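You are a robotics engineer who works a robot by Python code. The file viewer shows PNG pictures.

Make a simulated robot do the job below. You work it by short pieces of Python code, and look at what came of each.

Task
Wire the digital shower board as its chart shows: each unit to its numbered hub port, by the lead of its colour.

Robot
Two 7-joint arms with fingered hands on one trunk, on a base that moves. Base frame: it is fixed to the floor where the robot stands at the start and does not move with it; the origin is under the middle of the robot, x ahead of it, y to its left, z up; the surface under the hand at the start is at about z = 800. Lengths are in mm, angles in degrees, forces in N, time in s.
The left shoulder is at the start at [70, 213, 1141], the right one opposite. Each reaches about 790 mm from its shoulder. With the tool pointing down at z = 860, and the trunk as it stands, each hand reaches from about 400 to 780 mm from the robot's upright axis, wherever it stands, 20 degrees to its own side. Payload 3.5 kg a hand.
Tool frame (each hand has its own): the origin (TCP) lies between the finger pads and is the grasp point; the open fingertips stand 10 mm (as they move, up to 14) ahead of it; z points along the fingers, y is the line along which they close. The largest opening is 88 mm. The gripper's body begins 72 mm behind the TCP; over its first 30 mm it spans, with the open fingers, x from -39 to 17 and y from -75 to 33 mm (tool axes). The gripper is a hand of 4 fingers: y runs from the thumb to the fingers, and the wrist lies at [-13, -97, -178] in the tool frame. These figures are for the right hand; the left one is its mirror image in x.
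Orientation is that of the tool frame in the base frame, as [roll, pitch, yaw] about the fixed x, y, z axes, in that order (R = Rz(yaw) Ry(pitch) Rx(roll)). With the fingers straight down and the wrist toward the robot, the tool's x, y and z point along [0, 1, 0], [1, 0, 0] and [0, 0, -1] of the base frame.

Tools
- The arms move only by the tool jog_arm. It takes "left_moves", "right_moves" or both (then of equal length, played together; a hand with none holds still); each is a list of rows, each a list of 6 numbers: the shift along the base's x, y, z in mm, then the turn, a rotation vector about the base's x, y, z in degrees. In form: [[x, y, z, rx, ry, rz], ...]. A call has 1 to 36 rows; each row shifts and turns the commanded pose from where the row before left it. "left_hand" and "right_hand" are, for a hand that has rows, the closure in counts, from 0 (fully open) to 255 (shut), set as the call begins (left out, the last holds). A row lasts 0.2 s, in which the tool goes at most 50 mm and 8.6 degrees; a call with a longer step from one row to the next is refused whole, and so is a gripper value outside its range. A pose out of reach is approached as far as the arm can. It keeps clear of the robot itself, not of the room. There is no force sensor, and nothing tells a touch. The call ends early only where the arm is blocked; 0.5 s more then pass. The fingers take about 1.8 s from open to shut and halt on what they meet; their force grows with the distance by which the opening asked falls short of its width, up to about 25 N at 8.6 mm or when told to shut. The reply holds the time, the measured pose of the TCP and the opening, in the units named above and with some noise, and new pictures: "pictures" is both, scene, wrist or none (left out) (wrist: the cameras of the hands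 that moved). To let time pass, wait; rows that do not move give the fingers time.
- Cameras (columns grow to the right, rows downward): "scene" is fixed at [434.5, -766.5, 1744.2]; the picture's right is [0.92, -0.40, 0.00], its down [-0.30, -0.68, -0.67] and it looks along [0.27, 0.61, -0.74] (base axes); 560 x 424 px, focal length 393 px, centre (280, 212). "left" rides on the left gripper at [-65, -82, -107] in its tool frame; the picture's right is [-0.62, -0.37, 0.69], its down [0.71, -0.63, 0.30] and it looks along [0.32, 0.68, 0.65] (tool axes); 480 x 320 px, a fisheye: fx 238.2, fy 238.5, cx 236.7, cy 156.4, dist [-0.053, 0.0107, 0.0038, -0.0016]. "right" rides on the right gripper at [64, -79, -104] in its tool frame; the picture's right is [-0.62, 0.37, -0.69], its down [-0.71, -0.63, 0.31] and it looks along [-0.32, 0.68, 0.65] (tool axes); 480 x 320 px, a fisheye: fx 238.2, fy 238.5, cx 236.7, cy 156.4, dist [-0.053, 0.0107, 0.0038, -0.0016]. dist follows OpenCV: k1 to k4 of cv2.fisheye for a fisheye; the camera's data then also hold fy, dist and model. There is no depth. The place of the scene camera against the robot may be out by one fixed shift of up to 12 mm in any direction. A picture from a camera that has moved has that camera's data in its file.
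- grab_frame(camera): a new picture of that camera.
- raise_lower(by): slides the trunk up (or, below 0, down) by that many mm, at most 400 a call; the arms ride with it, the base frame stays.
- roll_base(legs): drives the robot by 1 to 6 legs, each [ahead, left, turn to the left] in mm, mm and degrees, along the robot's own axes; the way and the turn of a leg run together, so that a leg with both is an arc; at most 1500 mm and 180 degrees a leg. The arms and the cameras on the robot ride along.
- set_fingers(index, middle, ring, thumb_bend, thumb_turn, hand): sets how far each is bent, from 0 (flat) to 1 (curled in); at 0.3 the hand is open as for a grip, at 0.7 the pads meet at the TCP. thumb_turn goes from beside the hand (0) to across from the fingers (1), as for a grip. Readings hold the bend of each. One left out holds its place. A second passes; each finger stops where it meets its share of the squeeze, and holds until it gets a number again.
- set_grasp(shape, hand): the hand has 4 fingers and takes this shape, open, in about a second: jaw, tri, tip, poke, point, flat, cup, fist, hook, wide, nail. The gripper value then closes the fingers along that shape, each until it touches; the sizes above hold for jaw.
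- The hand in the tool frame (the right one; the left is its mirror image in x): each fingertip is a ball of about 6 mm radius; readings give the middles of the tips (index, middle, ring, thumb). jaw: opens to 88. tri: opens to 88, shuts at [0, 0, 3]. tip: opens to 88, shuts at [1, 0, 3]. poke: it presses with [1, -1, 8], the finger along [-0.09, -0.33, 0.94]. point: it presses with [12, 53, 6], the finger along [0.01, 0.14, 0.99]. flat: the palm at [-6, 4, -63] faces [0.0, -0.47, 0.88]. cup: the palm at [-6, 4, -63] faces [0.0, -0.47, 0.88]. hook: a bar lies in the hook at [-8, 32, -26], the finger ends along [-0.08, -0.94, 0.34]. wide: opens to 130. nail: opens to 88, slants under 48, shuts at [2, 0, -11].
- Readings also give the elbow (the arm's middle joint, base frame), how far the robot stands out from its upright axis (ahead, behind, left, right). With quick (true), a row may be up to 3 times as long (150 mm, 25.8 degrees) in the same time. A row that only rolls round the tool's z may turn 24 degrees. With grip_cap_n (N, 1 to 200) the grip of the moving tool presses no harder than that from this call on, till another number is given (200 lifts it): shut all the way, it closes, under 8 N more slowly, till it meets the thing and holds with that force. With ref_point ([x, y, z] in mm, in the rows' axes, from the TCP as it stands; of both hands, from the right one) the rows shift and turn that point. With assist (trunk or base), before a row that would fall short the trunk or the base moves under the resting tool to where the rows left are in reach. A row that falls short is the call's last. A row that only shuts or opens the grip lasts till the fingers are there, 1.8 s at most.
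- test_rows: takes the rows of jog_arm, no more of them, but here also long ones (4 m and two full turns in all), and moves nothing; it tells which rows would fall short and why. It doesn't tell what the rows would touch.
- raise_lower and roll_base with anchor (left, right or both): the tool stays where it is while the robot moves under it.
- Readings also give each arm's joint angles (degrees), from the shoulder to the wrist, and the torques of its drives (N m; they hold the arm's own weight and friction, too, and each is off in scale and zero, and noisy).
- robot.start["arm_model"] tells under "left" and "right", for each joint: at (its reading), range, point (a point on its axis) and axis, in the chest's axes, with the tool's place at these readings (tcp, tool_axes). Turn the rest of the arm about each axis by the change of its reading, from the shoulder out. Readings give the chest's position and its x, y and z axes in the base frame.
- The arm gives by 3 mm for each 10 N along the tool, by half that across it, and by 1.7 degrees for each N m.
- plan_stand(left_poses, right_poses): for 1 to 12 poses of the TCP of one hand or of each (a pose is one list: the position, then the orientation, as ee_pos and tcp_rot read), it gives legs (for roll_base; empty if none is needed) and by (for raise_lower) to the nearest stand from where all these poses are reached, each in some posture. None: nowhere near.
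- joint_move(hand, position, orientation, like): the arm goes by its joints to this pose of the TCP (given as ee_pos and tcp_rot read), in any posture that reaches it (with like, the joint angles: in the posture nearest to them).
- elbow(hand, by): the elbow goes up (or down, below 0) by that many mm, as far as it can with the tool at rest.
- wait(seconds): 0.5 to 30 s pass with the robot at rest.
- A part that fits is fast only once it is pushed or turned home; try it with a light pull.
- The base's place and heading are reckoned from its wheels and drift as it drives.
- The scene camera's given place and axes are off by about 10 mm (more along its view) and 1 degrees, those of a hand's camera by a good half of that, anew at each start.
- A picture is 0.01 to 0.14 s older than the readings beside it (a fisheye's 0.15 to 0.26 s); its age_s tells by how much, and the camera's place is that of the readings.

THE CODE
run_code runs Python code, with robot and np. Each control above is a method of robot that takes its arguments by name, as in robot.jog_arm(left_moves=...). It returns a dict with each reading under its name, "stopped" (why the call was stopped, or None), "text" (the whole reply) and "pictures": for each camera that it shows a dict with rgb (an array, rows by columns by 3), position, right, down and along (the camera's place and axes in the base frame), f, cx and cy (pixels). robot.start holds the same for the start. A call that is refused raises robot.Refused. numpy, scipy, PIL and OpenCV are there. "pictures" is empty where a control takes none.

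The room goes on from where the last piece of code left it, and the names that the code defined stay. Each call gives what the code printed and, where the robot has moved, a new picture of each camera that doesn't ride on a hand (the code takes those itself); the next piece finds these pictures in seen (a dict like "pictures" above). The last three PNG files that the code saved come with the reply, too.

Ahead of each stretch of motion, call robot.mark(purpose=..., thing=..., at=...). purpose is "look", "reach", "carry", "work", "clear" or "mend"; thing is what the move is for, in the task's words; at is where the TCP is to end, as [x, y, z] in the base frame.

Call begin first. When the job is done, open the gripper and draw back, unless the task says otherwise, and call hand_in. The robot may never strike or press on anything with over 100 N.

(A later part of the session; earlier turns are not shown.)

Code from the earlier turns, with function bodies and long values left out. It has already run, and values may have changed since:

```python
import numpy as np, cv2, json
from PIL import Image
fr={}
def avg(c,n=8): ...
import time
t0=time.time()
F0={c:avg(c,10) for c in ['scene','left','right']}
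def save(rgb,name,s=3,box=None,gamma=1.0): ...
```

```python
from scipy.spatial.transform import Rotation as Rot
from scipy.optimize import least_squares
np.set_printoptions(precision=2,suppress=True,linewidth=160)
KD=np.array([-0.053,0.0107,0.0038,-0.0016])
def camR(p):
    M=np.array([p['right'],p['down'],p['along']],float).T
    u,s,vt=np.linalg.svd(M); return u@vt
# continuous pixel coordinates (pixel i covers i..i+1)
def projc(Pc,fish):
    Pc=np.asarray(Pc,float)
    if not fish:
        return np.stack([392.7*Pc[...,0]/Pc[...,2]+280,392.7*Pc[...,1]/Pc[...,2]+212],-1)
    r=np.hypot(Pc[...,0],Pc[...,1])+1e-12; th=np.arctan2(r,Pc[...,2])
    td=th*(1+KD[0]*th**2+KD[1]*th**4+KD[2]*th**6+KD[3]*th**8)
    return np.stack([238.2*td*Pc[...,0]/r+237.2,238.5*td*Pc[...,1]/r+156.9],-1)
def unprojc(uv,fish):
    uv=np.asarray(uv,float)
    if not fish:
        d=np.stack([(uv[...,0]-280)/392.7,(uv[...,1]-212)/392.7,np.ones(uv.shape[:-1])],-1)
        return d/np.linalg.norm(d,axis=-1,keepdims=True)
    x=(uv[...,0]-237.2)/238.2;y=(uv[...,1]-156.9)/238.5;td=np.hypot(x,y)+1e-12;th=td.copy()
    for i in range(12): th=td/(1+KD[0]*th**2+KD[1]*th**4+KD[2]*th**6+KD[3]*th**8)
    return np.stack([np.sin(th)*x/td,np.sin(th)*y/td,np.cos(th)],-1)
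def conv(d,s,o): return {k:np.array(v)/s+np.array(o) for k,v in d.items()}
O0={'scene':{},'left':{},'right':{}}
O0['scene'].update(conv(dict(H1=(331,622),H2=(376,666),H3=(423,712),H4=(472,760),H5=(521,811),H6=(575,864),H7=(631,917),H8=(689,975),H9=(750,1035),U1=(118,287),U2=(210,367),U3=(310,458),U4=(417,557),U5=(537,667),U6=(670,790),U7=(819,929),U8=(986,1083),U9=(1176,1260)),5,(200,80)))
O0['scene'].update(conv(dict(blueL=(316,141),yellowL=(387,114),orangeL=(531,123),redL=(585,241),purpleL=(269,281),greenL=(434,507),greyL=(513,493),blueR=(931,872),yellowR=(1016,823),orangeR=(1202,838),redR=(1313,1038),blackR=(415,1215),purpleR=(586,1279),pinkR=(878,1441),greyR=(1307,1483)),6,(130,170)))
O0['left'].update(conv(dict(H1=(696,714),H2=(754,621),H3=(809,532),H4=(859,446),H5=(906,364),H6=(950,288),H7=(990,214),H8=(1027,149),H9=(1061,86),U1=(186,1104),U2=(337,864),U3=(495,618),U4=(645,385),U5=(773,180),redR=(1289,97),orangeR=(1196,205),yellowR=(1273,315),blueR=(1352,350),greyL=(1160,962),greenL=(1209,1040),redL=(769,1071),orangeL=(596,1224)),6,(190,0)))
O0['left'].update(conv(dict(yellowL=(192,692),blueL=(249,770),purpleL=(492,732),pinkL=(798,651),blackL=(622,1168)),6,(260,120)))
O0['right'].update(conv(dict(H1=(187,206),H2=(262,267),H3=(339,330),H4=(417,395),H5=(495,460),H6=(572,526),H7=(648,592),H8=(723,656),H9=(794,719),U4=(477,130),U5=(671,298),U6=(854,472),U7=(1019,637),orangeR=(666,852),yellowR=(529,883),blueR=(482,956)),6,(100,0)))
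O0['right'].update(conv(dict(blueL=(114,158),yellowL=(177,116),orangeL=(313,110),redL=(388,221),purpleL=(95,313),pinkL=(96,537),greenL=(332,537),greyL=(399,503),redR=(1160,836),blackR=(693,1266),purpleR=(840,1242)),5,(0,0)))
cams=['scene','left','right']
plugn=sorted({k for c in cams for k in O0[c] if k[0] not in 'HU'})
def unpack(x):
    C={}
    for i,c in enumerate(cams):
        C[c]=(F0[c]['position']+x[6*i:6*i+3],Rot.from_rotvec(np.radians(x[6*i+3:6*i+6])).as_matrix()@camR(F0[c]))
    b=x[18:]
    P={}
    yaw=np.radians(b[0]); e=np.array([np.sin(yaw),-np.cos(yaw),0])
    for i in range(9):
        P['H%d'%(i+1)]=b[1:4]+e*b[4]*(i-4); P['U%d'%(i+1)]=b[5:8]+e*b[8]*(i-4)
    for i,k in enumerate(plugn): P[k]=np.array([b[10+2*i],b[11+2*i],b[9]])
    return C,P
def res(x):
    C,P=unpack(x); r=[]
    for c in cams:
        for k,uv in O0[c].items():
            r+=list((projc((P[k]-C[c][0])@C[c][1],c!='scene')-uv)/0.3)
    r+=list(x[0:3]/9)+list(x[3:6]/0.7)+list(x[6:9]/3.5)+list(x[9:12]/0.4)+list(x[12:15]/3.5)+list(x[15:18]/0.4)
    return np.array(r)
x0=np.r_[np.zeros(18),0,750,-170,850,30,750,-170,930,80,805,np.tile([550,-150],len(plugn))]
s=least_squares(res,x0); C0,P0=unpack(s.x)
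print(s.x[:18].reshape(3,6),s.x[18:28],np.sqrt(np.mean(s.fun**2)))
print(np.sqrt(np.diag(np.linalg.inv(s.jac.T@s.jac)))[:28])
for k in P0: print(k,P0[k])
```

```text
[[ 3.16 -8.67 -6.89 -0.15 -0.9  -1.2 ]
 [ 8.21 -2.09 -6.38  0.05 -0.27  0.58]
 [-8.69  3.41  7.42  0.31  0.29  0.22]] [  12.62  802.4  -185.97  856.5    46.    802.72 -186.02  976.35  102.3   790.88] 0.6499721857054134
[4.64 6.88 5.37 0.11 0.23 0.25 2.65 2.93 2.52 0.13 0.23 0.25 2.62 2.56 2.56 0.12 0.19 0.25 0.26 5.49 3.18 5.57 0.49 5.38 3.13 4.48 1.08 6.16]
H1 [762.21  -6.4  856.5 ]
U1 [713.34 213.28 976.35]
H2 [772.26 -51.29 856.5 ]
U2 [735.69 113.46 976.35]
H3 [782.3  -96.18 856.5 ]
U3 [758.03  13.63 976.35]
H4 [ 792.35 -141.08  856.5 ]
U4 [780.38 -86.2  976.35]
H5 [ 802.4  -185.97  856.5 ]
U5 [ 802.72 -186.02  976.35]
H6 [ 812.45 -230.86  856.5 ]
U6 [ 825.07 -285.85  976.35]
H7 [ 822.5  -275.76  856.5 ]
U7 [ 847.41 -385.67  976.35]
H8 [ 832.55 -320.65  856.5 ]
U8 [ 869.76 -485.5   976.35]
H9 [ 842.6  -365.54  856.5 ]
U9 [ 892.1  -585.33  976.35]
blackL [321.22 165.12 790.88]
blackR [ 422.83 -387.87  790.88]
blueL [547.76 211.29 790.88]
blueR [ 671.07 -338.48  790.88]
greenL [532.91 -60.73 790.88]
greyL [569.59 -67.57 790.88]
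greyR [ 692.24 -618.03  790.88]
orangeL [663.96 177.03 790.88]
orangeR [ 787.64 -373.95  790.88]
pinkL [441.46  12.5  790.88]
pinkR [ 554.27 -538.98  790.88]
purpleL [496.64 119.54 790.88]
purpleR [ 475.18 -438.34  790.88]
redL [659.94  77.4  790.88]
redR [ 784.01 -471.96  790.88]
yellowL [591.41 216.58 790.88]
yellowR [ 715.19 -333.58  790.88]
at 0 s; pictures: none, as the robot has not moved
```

```python
def res2(x): return np.r_[res(x),(x[22]-45)/0.02,(x[26]-100)/0.02]
s=least_squares(res2,s.x); C0,P0=unpack(s.x)
print(s.x[:18].reshape(3,6),s.x[18:28],np.sqrt(np.mean(s.fun**2)))
byaw=s.x[18]; Bo=P0['H5'].copy(); Bo[2]=0
def Rz(a): return Rot.from_euler('z',a,degrees=True).as_matrix()
def toB(p): return (np.asarray(p)-Bo)@Rz(byaw)
def toW(p): return np.asarray(p,float)@Rz(byaw).T+Bo
for k in P0: print(k,toB(P0[k]))
print('origin',toB([0,0,0]))
def warp(rgb,C,fish,P):
    Pc=(P-C[0])@C[1]
    uv=projc(Pc,fish)-0.5
    uv[Pc[...,2]<=1]=-10
    return cv2.remap(np.asarray(rgb,np.float32),uv[...,0].astype(np.float32),uv[...,1].astype(np.float32),cv2.INTER_CUBIC)
def topview(rgb,C,fish,z=804,l=(600,-600),n=(100,-520),s=1.3):
    L,N=np.meshgrid(np.arange(l[0],l[1],-1/s),np.arange(n[0],n[1],-1/s))
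    return warp(rgb,C,fish,toW(np.stack([N,L,0*L+z],-1)))
def frontview(rgb,C,fish,n=0,l=(500,-500),z=(1120,780),s=1.5):
    L,Z=np.meshgrid(np.arange(l[0],l[1],-1/s),np.arange(z[0],z[1],-1/s))
    return warp(rgb,C,fish,toW(np.stack([0*L+n,L,Z],-1)))
save(topview(F0['scene']['rgb'],C0['scene'],False),'a.png',1)
save(np.vstack([frontview(F0[c]['rgb'],C0[c],c!='scene') for c in cams]),'b.png',1)
def Rins(hand,th,yaw=0):
    # tool axes for a plug pointing along board normal turned by yaw
    t=np.radians(th); n=np.array([1,0,0.]);l=np.array([0,1,0.]);Z=np.array([0,0,1.])
    z=np.sin(t)*n-np.cos(t)*Z; y=l if hand=='right' else -l
    return Rz(byaw+yaw)@np.array([np.cross(y,z),y,z]).T
def pose6(p,R): return [float(v) for v in np.r_[p,Rot.from_matrix(R).as_euler('xyz',degrees=True)]]
for nm,h in [('H4','right'),('H5','left'),('U9','right'),('U1','left')]:
    for dn in (-15,150):
        p=P0[nm]+Rz(byaw)@[dn,0,0]
        r=robot.plan_stand(**{h+'_poses':[pose6(p,Rins(h,30))]})
        print(nm,h,dn,r['text'])
```

```text
[[  2.05   4.62 -15.95  -0.16  -0.86  -1.19]
 [  7.94  -5.34  -6.01   0.01  -0.23   0.56]
 [ -8.24   4.64   8.42   0.31   0.28   0.22]] [  12.63  792.52 -185.92  866.72   45.    792.91 -185.94  983.87  100.    802.65] 0.664621124213356
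H1 [  0.   179.99 866.72]
U1 [  0.37 399.91 983.87]
H2 [  0.   135.   866.72]
U2 [  0.37 299.91 983.87]
H3 [ -0.    90.   866.72]
U3 [  0.37 199.9  983.87]
H4 [  0.    45.   866.72]
U4 [  0.37  99.9  983.87]
H5 [  0.     0.   866.72]
U5 [  0.37  -0.1  983.87]
H6 [ -0.   -45.   866.72]
U6 [   0.37 -100.1   983.87]
H7 [  0.   -90.   866.72]
U7 [   0.37 -200.1   983.87]
H8 [  -0.   -135.    866.72]
U8 [   0.37 -300.1   983.87]
H9 [  -0.   -179.99  866.72]
U9 [   0.37 -400.1   983.87]
blackL [-383.99  437.86  802.65]
blackR [-405.32 -111.47  802.65]
blueL [-158.11  433.38  802.65]
blueR [-157.94 -117.45  802.65]
greenL [-230.39  177.1   802.65]
greyL [-196.86  162.73  802.65]
greyR [-197.44 -388.69  802.65]
orangeL [-54.6  375.85 802.65]
orangeR [ -54.32 -176.21  802.65]
pinkL [-301.97  266.51  802.65]
pinkR [-312.18 -283.76  802.65]
purpleL [-226.46  356.82  802.65]
purpleR [-366.16 -170.81  802.65]
redL [-79.71 281.7  802.65]
redR [ -78.72 -268.94  802.65]
yellowL [-115.34  429.08  802.65]
yellowR [-114.8  -122.2   802.65]
origin [-732.71  354.69    0.  ]
H4 right -15 legs: [[225.0, -150.0, 0.0]]
by: 0.0
H4 right 150 legs: [[300.0, -150.0, 0.0], [0.0, 0.0, 15.0]]
by: -100.0
H5 left -15 legs: [[225.0, -150.0, 0.0]]
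by: 0.0
H5 left 150 legs: [[300.0, -150.0, 0.0], [0.0, 0.0, -15.0]]
by: 0.0
U9 right -15 legs: [[300.0, -300.0, 0.0]]
by: 0.0
U9 right 150 legs: [[375.0, -375.0, 0.0], [0.0, 0.0, 15.0]]
by: 0.0
U1 left -15 legs: [[75.0, -75.0, 0.0]]
by: 0.0
U1 left 150 legs: [[300.0, -150.0, 0.0]]
by: 0.0
at 0 s; pictures: scene, a.png, b.png
```

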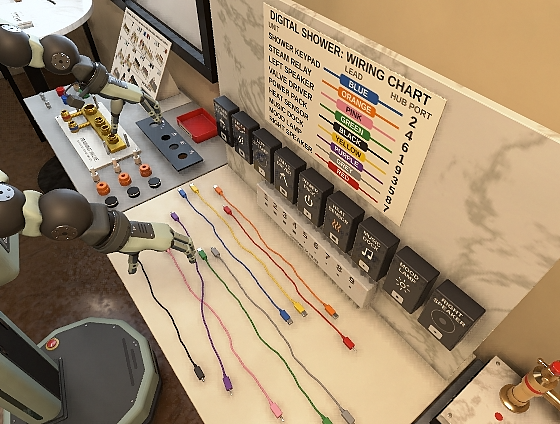

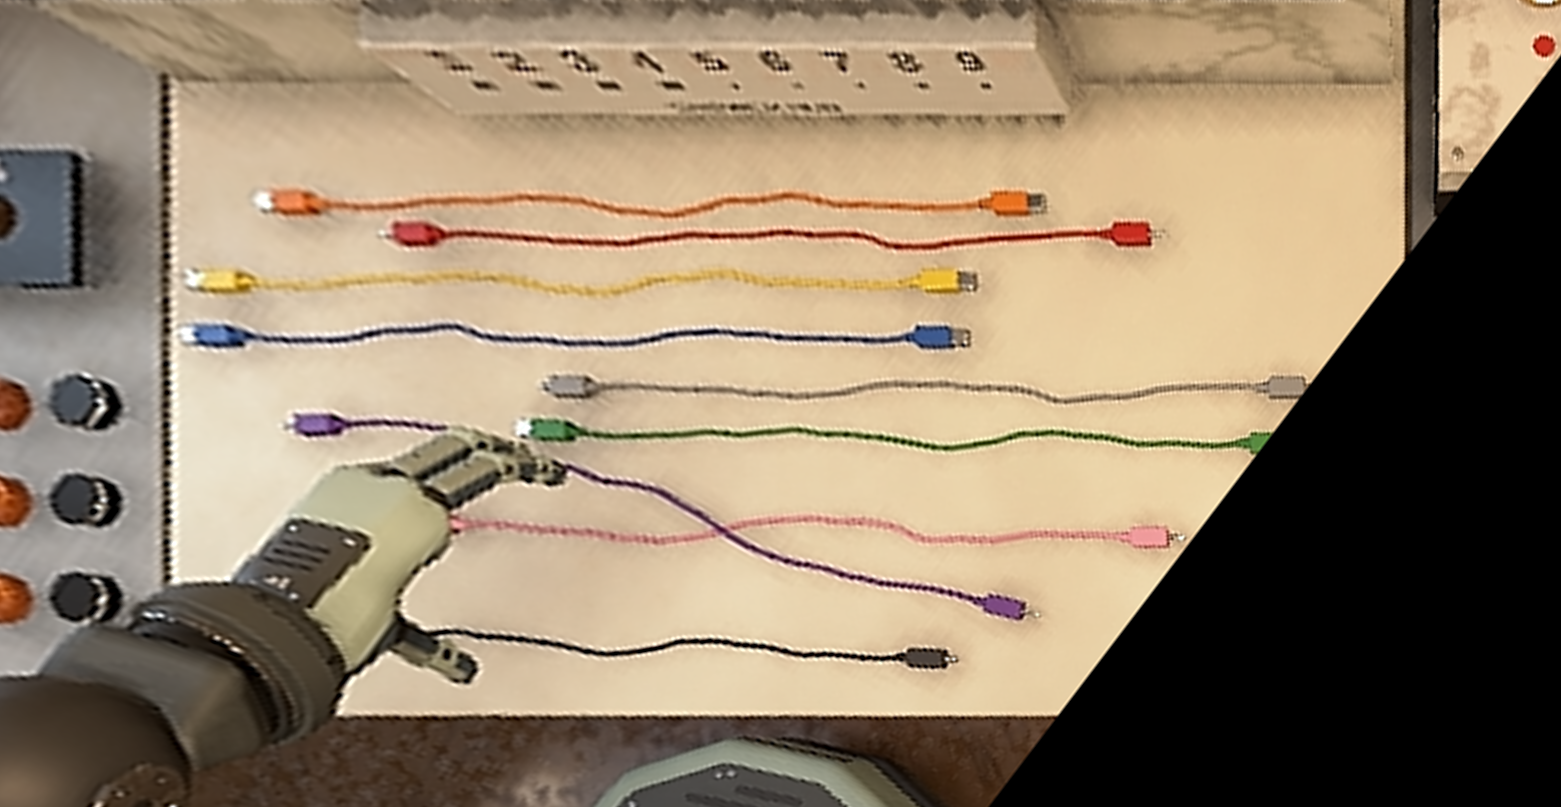

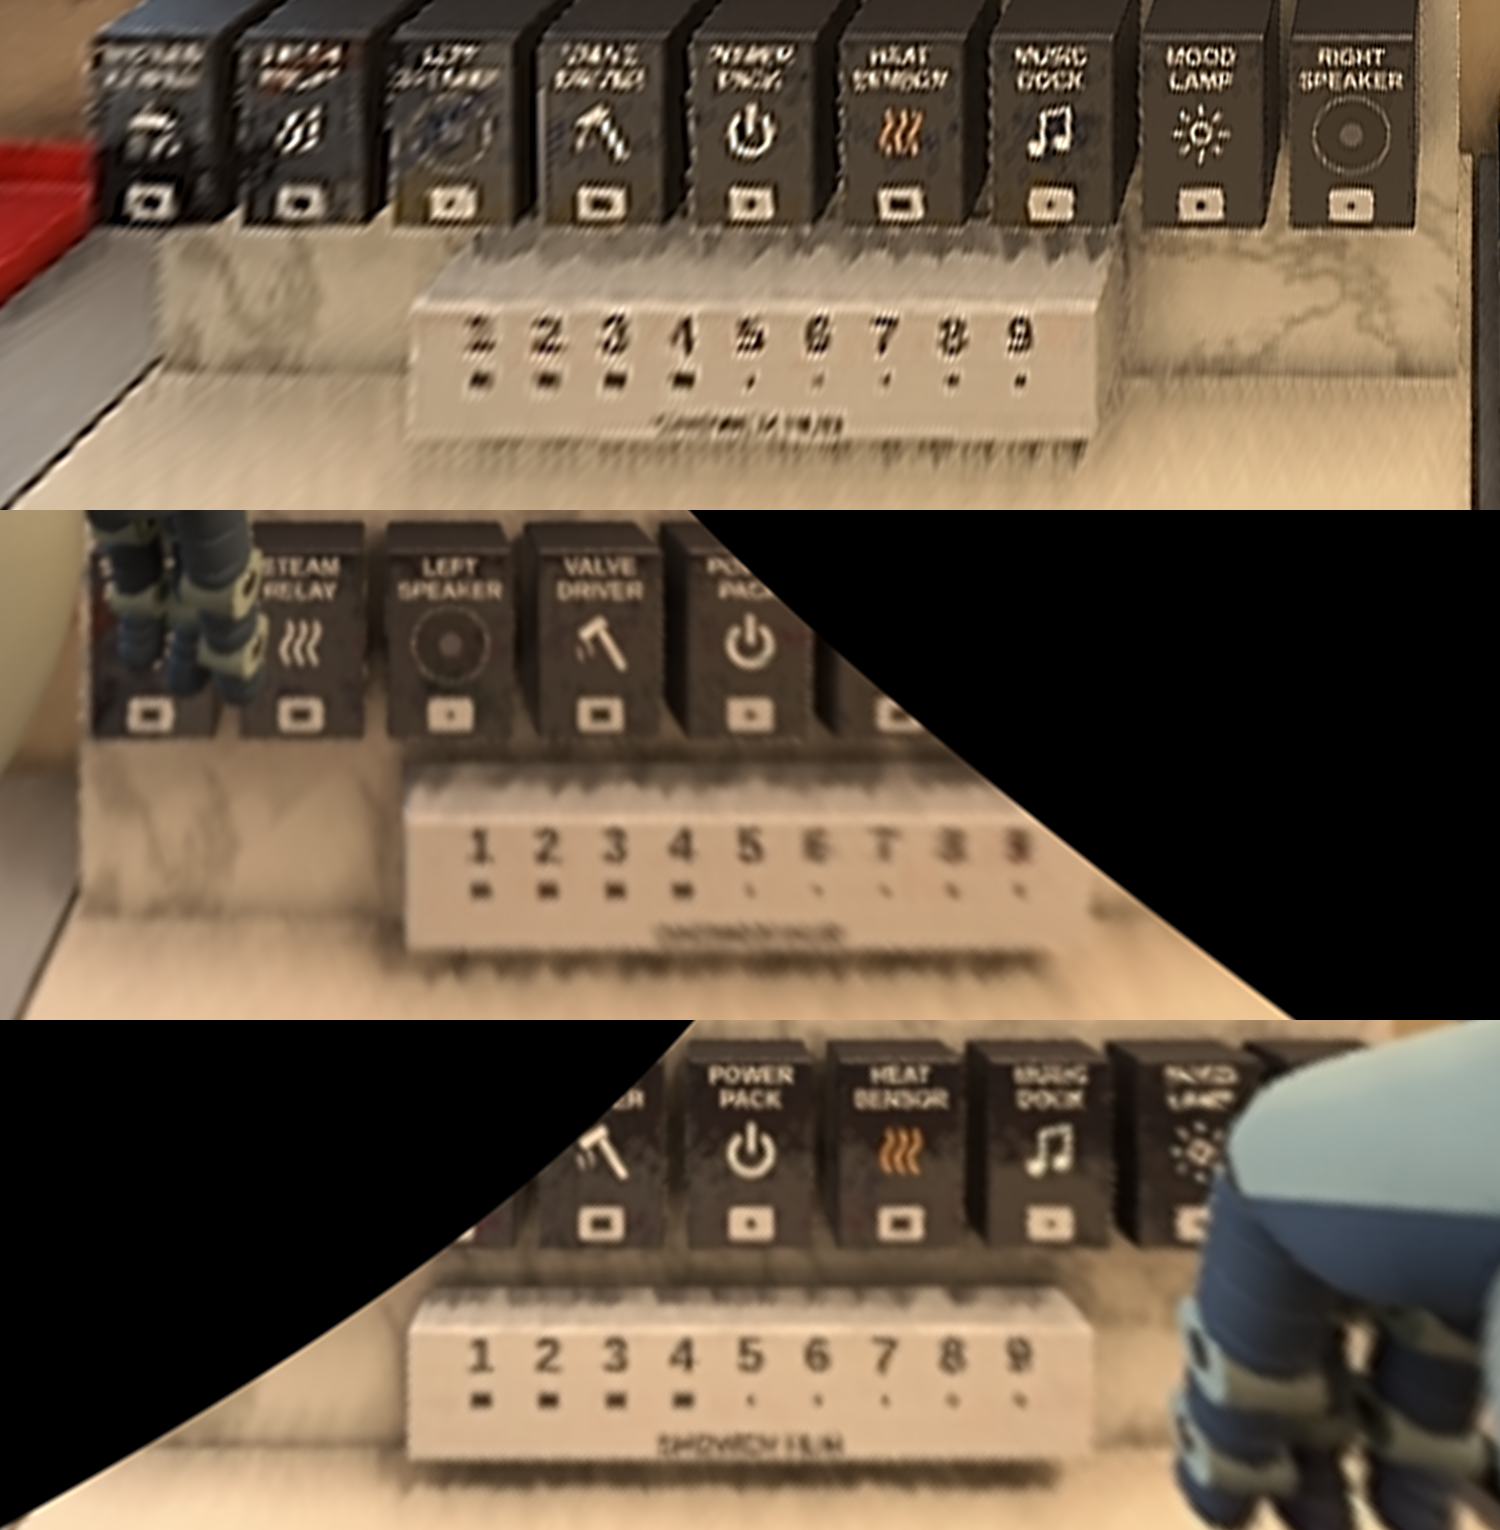

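```python
for dn in (0,100,200,300,400,500,600):
    p=P0['H5']+Rz(byaw)@[dn,0,50]
    r=robot.plan_stand(right_poses=[pose6(p,Rins('right',30))])
    lg=r.get('legs'); print(dn,r['text'].replace('\n',' '),toB([lg[0][0],lg[0][1],0]) if lg else None)
AM=robot.start['arm_model']
def fk(hand,q,allp=False):
    m=AM[hand]; T=np.eye(4); pts=[];axs=[]
    for i in range(7):
        a=np.array(m['axis'][i]);a=a/np.linalg.norm(a);p=np.array(m['point'][i])
        pts.append(T[:3,:3]@p+T[:3,3]);axs.append(T[:3,:3]@a)
        R=Rot.from_rotvec(a*np.radians(q[i]-m['at'][i])).as_matrix()
        Ti=np.eye(4);Ti[:3,:3]=R;Ti[:3,3]=p-R@p;T=T@Ti
    P=T[:3,:3]@np.array(m['tcp'])+T[:3,3];R=T[:3,:3]@np.array(m['tool_axes']).T
    return (P,R,np.array(pts),np.array(axs)) if allp else (P,R)
def ik(hand,p,R,q0,it=60,margin=3):
    lo,hi=np.array(AM[hand]['range']).T; lo=lo+margin;hi=hi-margin
    q=np.clip(np.array(q0,float),lo,hi);mid=(lo+hi)/2
    for k in range(it):
        P,Rc,pts,axs=fk(hand,q,True)
        e=np.r_[p-P,200*Rot.from_matrix(R@Rc.T).as_rotvec()]
        if np.linalg.norm(e)<0.3: break
        J=np.vstack([np.cross(axs,P-pts).T,200*axs.T])
        w=np.ones(7)
        for rep in range(3):
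            Jw=J*w; dq=w*(Jw.T@np.linalg.solve(Jw@Jw.T+100*np.eye(6),e))
            bad=((q<=lo+1e-6)&(dq<0))|((q>=hi-1e-6)&(dq>0))
            if not bad.any(): break
            w[bad]=0
        dq=np.degrees(dq); m=np.abs(dq).max()
        if m>12: dq*=12/m
        q=np.clip(q+dq,lo,hi)
    return q,np.linalg.norm(e)
for h in ['left','right']:
    P,R,pts,axs=fk(h,robot.start[h+'_joint angles'],True); print(h,P,(pts-P)@R,axs@R,sep='\n')
save(F0['scene']['rgb'],'a.png',5,(0,200,220,424),0.6)
```

```text
0 legs: [[225.0, -150.0, 0.0]] by: 0.0 [-545.94  159.13    0.  ]
100 legs: [[300.0, -150.0, 0.0]] by: 0.0 [-472.76  142.73    0.  ]
200 legs: [[300.0, -150.0, 0.0], [0.0, 0.0, 30.0]] by: 0.0 [-472.76  142.73    0.  ]
300 legs: [[300.0, -375.0, 0.0], [0.0, 0.0, 60.0]] by: 0.0 [-521.95  -76.83    0.  ]
400 legs: None by: None None
500 legs: None by: None None
600 legs: None by: None None
left
[455.48  47.16  65.  ]
[[  98.67 -388.25   63.  ]
 [ 166.17 -388.25   63.07]
 [ 183.35 -361.21  -19.53]
 [ 199.09 -282.53 -212.01]
 [  10.12 -163.51 -205.88]
 [  12.65  -96.91 -177.83]
 [  12.56  -63.86 -133.92]]
[[-1.   -0.    0.  ]
 [-0.   -0.95 -0.31]
 [-0.19 -0.31  0.93]
 [ 0.51  0.78  0.36]
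 [ 0.06  0.39 -0.92]
 [-1.    0.06 -0.04]
 [ 0.   -0.6  -0.8 ]]
right
[ 416.66 -305.38   19.  ]
[[ 160.16 -349.32   17.4 ]
 [  92.66 -349.28   17.36]
 [ 122.91 -334.38  -64.47]
 [ 171.91 -280.86 -260.04]
 [ -10.16 -160.37 -212.26]
 [ -12.7   -96.89 -177.83]
 [ -12.67  -63.74 -133.91]]
[[-1.    0.   -0.  ]
 [ 0.    0.98  0.18]
 [ 0.34  0.17 -0.92]
 [ 0.58  0.74  0.35]
 [ 0.08 -0.47  0.88]
 [-1.   -0.07  0.05]
 [ 0.    0.6   0.8 ]]
at 0 s; pictures: scene, a.png
```

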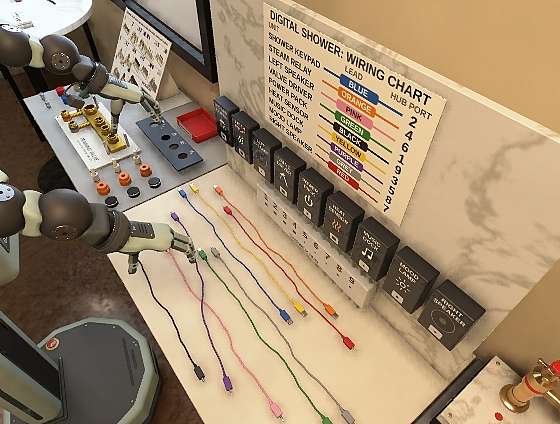

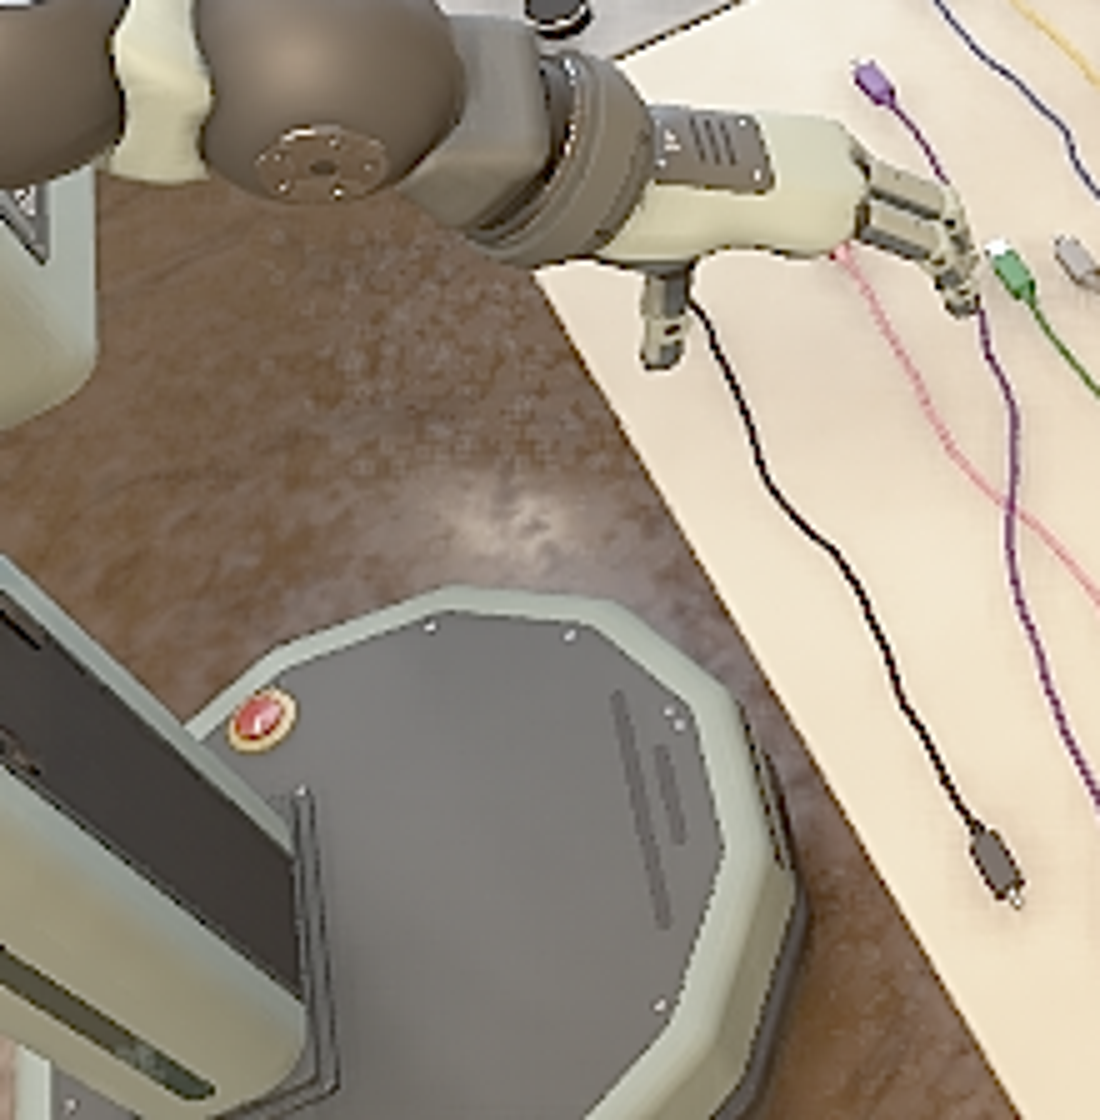

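```python
def RinsB(hand,th,yaw=0): return Rz(-byaw)@Rins(hand,th,yaw)
PB={k:toB(v) for k,v in P0.items()}
PB['greenR']=np.array([-240,-375,803.])
tasks={'right':[('orangeR',-90),('redR',-90),('yellowR',-90),('blueR',-90),('greyR',-90),('greenR',-90),('pinkR',-90),('purpleR',-100),('blackR',-90),('H4',0),('H2',0),('H6',0),('H9',0),('U4',0),('U6',0),('U7',0),('U8',0),('U9',0)],
'left':[('orangeL',90),('redL',90),('yellowL',90),('blueL',90),('greyL',90),('greenL',90),('pinkL',90),('purpleL',90),('blackL',90),('H1',0),('H3',0),('H5',0),('H7',0),('H8',0),('U1',0),('U2',0),('U3',0),('U5',0)]}
seeds={h:[np.array(robot.start[h+'_joint angles'])] for h in tasks}
def evalstand(n,l,hd,cz,th=30,verbose=True):
    out=[]
    for h in tasks:
        for k,yw in tasks[h]:
            p=PB[k]+([-15,0,0] if k[0] in 'HU' else [0,0,3])
            pc=Rz(-hd)@(p-[n,l,cz]); R=Rz(-hd)@RinsB(h,th,yw)
            best=None
            sg=1 if h=='left' else -1
            for q0 in [seeds[h][0],[100,40,sg*70,70,sg*20,0,0],[40,30,sg*20,90,0,0,0],[120,60,sg*110,70,0,30,0]]:
                q,e=ik(h,pc,R,q0)
                lo,hi=np.array(AM[h]['range']).T; mg=np.minimum(q-lo,hi-q).min()
                sc=(e<1)*100+mg-e*0.1
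                if best is None or sc>best[0]: best=(sc,q,e,mg)
            out.append((h,k,best[2],best[3],best[1],pc))
    return out
for st in [(-600,0,0,1141),(-560,0,0,1141),(-640,0,0,1100)]:
    print(st)
    for h,k,e,mg,q,pc in evalstand(*st): print('  ',h,k,round(e,1),round(mg),q.round(),pc.round())
```

```text
45. 141.  81.  10.  68.] [ 234. -171. -335.]
   right blackR 73.6 3 [104. -20.  55. 141.  81.   9.  59.] [ 195. -111. -335.]
   right H4 0.0 18 [114.  -5.  21.  82. -16.  -1. -87.] [ 585.   45. -274.]
   right H2 0.0 10 [108. -13.  32.  69.  -3.  -4. -85.] [ 585.  135. -274.]
   right H6 0.0 24 [117.   1.   7.  88. -30.  -1. -91.] [ 585.  -45. -274.]
   right H9 0.2 35 [117.  12.  -8.  86. -45.  -8. -99.] [ 585. -180. -274.]
   right U4 0.0 16 [126.  -7.  33.  79.  -5. -12. -80.] [ 585.  100. -157.]
   right U6 0.1 29 [135.   6.   1.  93. -36. -13. -87.] [ 585. -100. -157.]
   right U7 0.0 34 [133.  11. -14.  88. -50. -19. -90.] [ 585. -200. -157.]
   right U8 0.1 24 [129.  22. -22.  76. -60. -28. -90.] [ 585. -300. -157.]
   right U9 0.1 18 [119.  39. -12.  50. -66. -46. -84.] [ 585. -400. -157.]
   left orangeL 0.0 47 [112.  30.  20.  97.  35.  33. -37.] [ 545.  376. -335.]
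   left redL 0.2 35 [111.  13.  24. 104.  49.  32. -12.] [ 520.  282. -335.]
   left yellowL 0.0 38 [ 76.  71.  82. 106.  44.  51. -81.] [ 485.  429. -335.]
   left blueL 0.2 29 [ 74.  78.  81. 115.  42.  54. -81.] [ 442.  433. -335.]
   left greyL 0.0 7 [111. -16.  33. 122.  71.  24.  35.] [ 403.  163. -335.]
   left greenL 0.0 4 [110. -19.  32. 130.  74.  26.  46.] [ 370.  177. -335.]
   left pinkL 23.7 3 [ 98. -20.  18. 141.  81.  37.  68.] [ 298.  267. -335.]
   left purpleL 0.1 11 [109.  43.  28. 133.  69.  61.  -8.] [ 374.  357. -335.]
   left blackL 13.4 3 [ 136.   77.  -58.  141.  -81.   44. -151.] [ 216.  438. -335.]
   left H1 0.3 54 [ 116.   31.   19.   89.  -15.  -16. -118.] [ 585.  180. -274.]
   left H3 0.1 51 [ 109.   28.   39.   91.    2.   -8. -119.] [ 585.   90. -274.]
   left H5 0.0 41 [ 104.   18.   49.   86.    9.   -2. -114.] [ 585.    0. -274.]
   left H7 0.0 27 [ 101.    4.   54.   76.   14.   -1. -109.] [ 585.  -90. -274.]
   left H8 0.1 19 [  99.   -4.   54.   68.   16.   -2. -106.] [ 585. -135. -274.]
   left U1 0.0 41 [ 129.   48.    8.   65.  -21.  -55. -119.] [ 585.  400. -157.]
   left U2 0.1 40 [ 130.   50.   29.   84.   10.  -40. -132.] [ 585.  300. -157.]
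   left U3 0.1 41 [ 129.   42.   33.   93.    8.  -27. -122.] [ 585.  200. -157.]
   left U5 0.0 43 [ 119.   20.   53.   90.   17.  -11. -107.] [ 585.   -0. -157.]
(-560, 0, 0, 1141)
   right orangeR 0.0 3 [115. -20.  15. 104.  44.  16.  15.] [ 506. -176. -335.]
   right redR 0.0 4 [116. -19.  -3. 115.  28.  27.  16.] [ 481. -269. -335.]
   right yellowR 0.0 3 [112. -20.  32. 109.  65.  17.  24.] [ 445. -122. -335.]
   right blueR 0.0 3 [109. -20.  39. 116.  75.  19.  34.] [ 402. -117. -335.]
   right greyR 0.0 10 [110.  -9. -26. 134.   3.  60.   1.] [ 363. -389. -335.]
   right greenR 0.8 3 [106.   9.  -2. 141.  59.  69.  29.] [ 320. -375. -335.]
   right pinkR 48.3 3 [ 83.  -4. -14. 141. -81. 112. -87.] [ 248. -284. -335.]
   right purpleR 60.8 3 [101. -20.  47. 141.  81.   7.  69.] [ 194. -171. -335.]
   right blackR 92.9 3 [101. -20.  57. 141.  81.   6.  61.] [ 155. -111. -335.]
   right H4 0.0 21 [117.  -2.  25.  93. -12.   6. -91.] [ 545.   45. -274.]
   right H2 0.0 13 [111. -10.  38.  81.   2.   4. -88.] [ 545.  135. -274.]
   right H6 0.0 27 [121.   4.  11.  99. -26.   5. -97.] [ 545.  -45. -274.]
   right H9 0.0 36 [ 122.   13.   -9.   98.  -45.   -4. -105.] [ 545. -180. -274.]
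   right U4 0.0 22 [128.  -1.  41.  91.   3.  -5. -84.] [ 545.  100. -157.]
   right U6 0.0 29 [141.   7.   2. 105. -33.  -9. -92.] [ 545. -100. -157.]
   right U7 0.0 31 [138.   9. -19. 100. -53. -14. -95.] [ 545. -200. -157.]
   right U8 0.0 20 [134.  18. -30.  88. -64. -23. -95.] [ 545. -300. -157.]
   right U9 0.1 15 [128.  35. -28.  66. -69. -37. -91.] [ 545. -400. -157.]
   left orangeL 0.0 38 [109.  44.  34. 106.  45.  44. -45.] [ 505.  376. -335.]
   left redL 0.0 30 [112.  13.  23. 113.  54.  37.  -4.] [ 480.  282. -335.]
   left yellowL 0.2 29 [ 74.  77.  81. 115.  43.  55. -80.] [ 445.  429. -335.]
   left blueL 0.1 21 [ 74.  85.  78. 123.  37.  57. -84.] [ 402.  433. -335.]
   left greyL 0.1 4 [107. -18.  37. 129.  80.  24.  47.] [ 363.  163. -335.]
   left greenL 6.9 3 [107. -20.  36. 136.  81.  25.  56.] [ 330.  177. -335.]
   left pinkL 43.3 3 [166. 144. -22. 141.  70. 112. -86.] [ 258.  267. -335.]
   left purpleL 0.2 4 [106.  12.   7. 140.  70.  64.  33.] [ 334.  357. -335.]
   left blackL 17.6 3 [ 94.  57.  -7. 141.  81. 112.  22.] [ 176.  438. -335.]
   left H1 0.1 44 [ 121.   34.   15.  100.  -16.  -10. -120.] [ 545.  180. -274.]
   left H3 0.0 42 [ 106.   37.   49.  102.   12.   -1. -125.] [ 545.   90. -274.]
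   left H5 0.2 47 [ 102.   24.   56.   97.   15.    6. -118.] [ 545.    0. -274.]
   left H7 0.1 32 [ 100.    9.   59.   87.   19.    8. -110.] [ 545.  -90. -274.]
   left H8 0.1 23 [  99.    0.   60.   80.   20.    7. -107.] [ 545. -135. -274.]
   left U1 0.1 29 [ 141.   50.   -2.   79.  -18.  -51. -124.] [ 545.  400. -157.]
   left U2 0.0 32 [ 138.   57.   27.   95.   17.  -35. -136.] [ 545.  300. -157.]
   left U3 0.0 36 [ 134.   48.   33.  104.   13.  -22. -124.] [ 545.  200. -157.]
   left U5 0.0 43 [ 117.   26.   61.  101.   25.   -4. -108.] [ 545.   -0. -157.]
(-640, 0, 0, 1100)
   right orangeR 0.0 3 [117. -20.   8.  88.  34.   2.   4.] [ 586. -176. -294.]
   right redR 0.0 4 [120. -19.  -8. 100.  18.  13.   6.] [ 561. -269. -294.]
   right yellowR 0.0 3 [119. -20.  25.  97.  51.   7.   9.] [ 525. -122. -294.]
   right blueR 0.1 3 [121. -20.  31. 106.  57.  10.  17.] [ 482. -117. -294.]
   right greyR 0.0 12 [120. -11. -28. 125.  -3.  40.  -6.] [ 443. -389. -294.]
   right greenR 0.2 10 [120. -13. -26. 134.  -1.  48.  -4.] [ 400. -375. -294.]
   right pinkR 31.9 3 [110.   2.  27. 141.  81.  37.  41.] [ 328. -284. -294.]
   right purpleR 23.5 3 [114. -20.  49. 141.  81.   4.  63.] [ 274. -171. -294.]
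   right blackR 52.2 3 [115. -20.  61. 141.  81.   1.  56.] [ 235. -111. -294.]
   right H4 0.0 17 [115.  -6.  19.  71. -18. -11. -82.] [ 625.   45. -233.]
   right H2 0.1 8 [109. -15.  28.  56.  -7. -15. -80.] [ 625.  135. -233.]
   right H6 0.0 23 [118.   0.   7.  77. -31. -10. -84.] [ 625.  -45. -233.]
   right H9 0.0 35 [118.  12.  -7.  75. -45. -16. -90.] [ 625. -180. -233.]
   right U4 0.0 14 [125.  -9.  28.  65. -10. -24. -75.] [ 625.  100. -116.]
   right U6 0.1 28 [133.   5.   1.  79. -38. -22. -79.] [ 625. -100. -116.]
   right U7 0.1 33 [131.  13. -11.  73. -51. -27. -80.] [ 625. -200. -116.]
   right U8 0.3 23 [125.  25. -13.  58. -61. -38. -78.] [ 625. -300. -116.]
   right U9 0.1 28 [109.  42.  18.  30. -52. -69. -85.] [ 625. -400. -116.]
   left orangeL 0.1 47 [116.  27.  21.  90.  37.  23. -40.] [ 585.  376. -294.]
   left redL 0.0 36 [116.  13.  25.  98.  48.  24. -20.] [ 560.  282. -294.]
   left yellowL 0.0 42 [117.  52.  31. 102.  41.  36. -59.] [ 525.  429. -294.]
   left blueL 0.1 33 [120.  61.  32. 111.  44.  42. -62.] [ 482.  433. -294.]
   left greyL 0.0 11 [120. -12.  33. 119.  65.  19.  22.] [ 443.  163. -294.]
   left greenL 0.0 10 [120. -13.  34. 128.  67.  22.  31.] [ 410.  177. -294.]
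   left pinkL 23.4 3 [111.  -1.  29. 141.  81.  35.  43.] [ 338.  267. -294.]
   left purpleL 0.0 13 [116.  50.  36. 131.  70.  52. -21.] [ 414.  357. -294.]
   left blackL 28.7 3 [ 132.  144.   54.  141.   65.   47. -118.] [ 256.  438. -294.]
   left H1 0.0 53 [ 116.   30.   25.   79.  -10.  -25. -115.] [ 625.  180. -233.]
   left H3 0.0 45 [ 113.   22.   34.   81.   -2.  -17. -111.] [ 625.   90. -233.]
   left H5 0.1 36 [ 109.   13.   44.   76.    5.  -13. -108.] [ 625.    0. -233.]
   left H7 0.2 23 [ 105.   -0.   49.   65.   11.  -12. -104.] [ 625.  -90. -233.]
   left H8 0.0 15 [ 102.   -8.   50.   56.   13.  -15. -102.] [ 625. -135. -233.]
   left U1 0.1 46 [ 120.   44.   20.   48.  -19.  -66. -113.] [ 625.  400. -116.]
   left U2 0.0 43 [ 127.   43.   31.   70.    7.  -49. -127.] [ 625.  300. -116.]
   left U3 0.0 42 [ 128.   36.   34.   80.    7.  -37. -118.] [ 625.  200. -116.]
   left U5 0.1 36 [ 123.   13.   46.   77.   10.  -23. -101.] [ 625.   -0. -116.]
at 0 s; pictures: none, as the robot has not moved
```

```python
LOG=[]; ST={'r':robot.start}
def upd(r):
    if 't' in r:
        d=dict(ST['r']); d.update({k:v for k,v in r.items() if k!='pictures'}); ST['r']=d; LOG.append({k:v for k,v in r.items() if k!='pictures'})
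    if r.get('stopped'): print('STOPPED',r['stopped'])
    return r
def cur(h):
    r=ST['r']; return np.array(r[h+'_ee_pos'],float),Rot.from_euler('xyz',r[h+'_tcp_rot'],degrees=True).as_matrix()
def leg_to(x,y,hd,frm=None):
    bx,by,bh=frm if frm is not None else ST['r']['robot x, y, heading']
    d=(Rz(-bh)@[x-bx,y-by,0])[:2]; t=np.radians(hd-bh)
    V=np.eye(2) if abs(t)<1e-4 else np.array([[np.sin(t),-(1-np.cos(t))],[1-np.cos(t),np.sin(t)]])/t
    a=np.linalg.solve(V,d); return [float(a[0]),float(a[1]),float(hd-bh)]
a=toW([-722,230,0]); b=toW([-630,110,0])
legs=[leg_to(a[0],a[1],byaw),leg_to(b[0],b[1],byaw,(a[0],a[1],byaw))]
print(legs)
robot.mark(purpose='reach',thing='orange lead',at=[float(v) for v in P0['orangeR']])
r=upd(robot.roll_base(legs=legs)); print(r['text'])
r=upd(robot.set_grasp(shape='tip',hand='right'))
r=upd(robot.set_grasp(shape='tip',hand='left')); print(r['text'])
F1={c:avg(c,6) for c in cams}; F1r=dict(ST['r'])
save(F1['scene']['rgb'],'scene.png',3)
save(F1['left']['rgb'],'left.png',3)
save(F1['right']['rgb'],'right.png',3)
```

```text
[[24.457123894012433, -123.4822196703211, 12.727954982087326], [92.00000000000003, -120.00000000000001, 0.0]]
t: 2.9
left_ee_pos: [589.9, -65.6, 1203.3]
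left_tcp_rot: [-180.0, 0.0, 102.7]
left_opening: 87.5
left_shape: jaw
left_bend: [0.3, 0.3, 0.3, 0.3, 0.97]
left_fingertips: [[-4.9, 48.5, 1.8], [9.5, 49.5, 3.0], [22.4, 49.5, -0.1], [-0.2, -49.8, 0.8]]
left_joint angles: [162.0, 11.1, 59.0, 98.9, 61.6, -30.3, -4.0]
left_joint torques: [7.15, 2.29, 2.73, -3.98, 0.04, 0.55, -0.05]
left_elbow: [267.2, 65.0, 1419.0]
right_ee_pos: [629.5, -419.9, 1157.4]
right_tcp_rot: [-179.9, -0.1, 102.9]
right_opening: 87.5
right_shape: jaw
right_bend: [0.3, 0.3, 0.3, 0.3, 0.97]
right_fingertips: [[4.7, 48.8, 1.8], [-9.3, 50.4, 2.5], [-24.1, 50.2, 0.5], [0.3, -50.3, 1.2]]
right_joint angles: [169.8, -19.8, -52.0, 120.0, -52.5, -24.8, -4.8]
right_joint torques: [6.8, -0.88, -2.83, -4.55, -0.15, 0.48, 0.03]
right_elbow: [312.6, -313.7, 1419.4]
trunk travel left (down, up): [-704.0, 136.0]
robot x, y, heading: [152.0, -212.5, 13.0]
stands out: [524.0, 265.0, 310.0, 358.0]
chest position: [153.6, -213.3, 1141.1]
chest axes: [[0.9752, 0.2215, -0.0021], [-0.2215, 0.9752, 0.0003], [0.0021, 0.0002, 1.0]]
t: 4.7
left_ee_pos: [590.1, -65.4, 1203.2]
left_tcp_rot: [-180.0, 0.0, 102.7]
left_opening: 86.2
left_shape: tip
left_bend: [0.31, 0.92, 0.93, 0.33, 0.97]
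left_fingertips: [[0.2, 47.7, 2.6], [7.1, -3.6, -38.0], [20.4, -5.9, -43.8], [-0.2, -49.8, 0.8]]
left_joint angles: [162.0, 11.1, 59.0, 98.9, 61.6, -30.3, -4.0]
left_joint torques: [6.98, 1.81, 2.35, -4.64, -0.08, 0.47, -0.04]
left_elbow: [267.2, 65.0, 1419.0]
right_ee_pos: [629.8, -419.7, 1157.3]
right_tcp_rot: [-179.9, 0.0, 102.9]
right_opening: 82.9
right_shape: tip
right_bend: [0.31, 0.93, 0.95, 0.3, 0.97]
right_fingertips: [[-0.3, 49.3, 2.1], [-7.5, -2.4, -40.1], [-21.2, -6.3, -47.9], [0.3, -50.3, 1.2]]
right_joint angles: [169.8, -19.9, -52.0, 119.9, -52.5, -24.7, -4.7]
right_joint torques: [6.42, -0.41, -2.62, -4.73, -0.11, 0.46, 0.03]
right_elbow: [312.6, -313.7, 1419.4]
trunk travel left (down, up): [-704.0, 136.0]
robot x, y, heading: [152.0, -212.5, 13.0]
stands out: [516.0, 265.0, 310.0, 358.0]
chest position: [153.6, -213.4, 1141.1]
chest axes: [[0.9751, 0.2216, -0.0022], [-0.2216, 0.9751, 0.0003], [0.0022, 0.0001, 1.0]]
at 5 s; pictures: scene, scene.png, left.png, right.png
```

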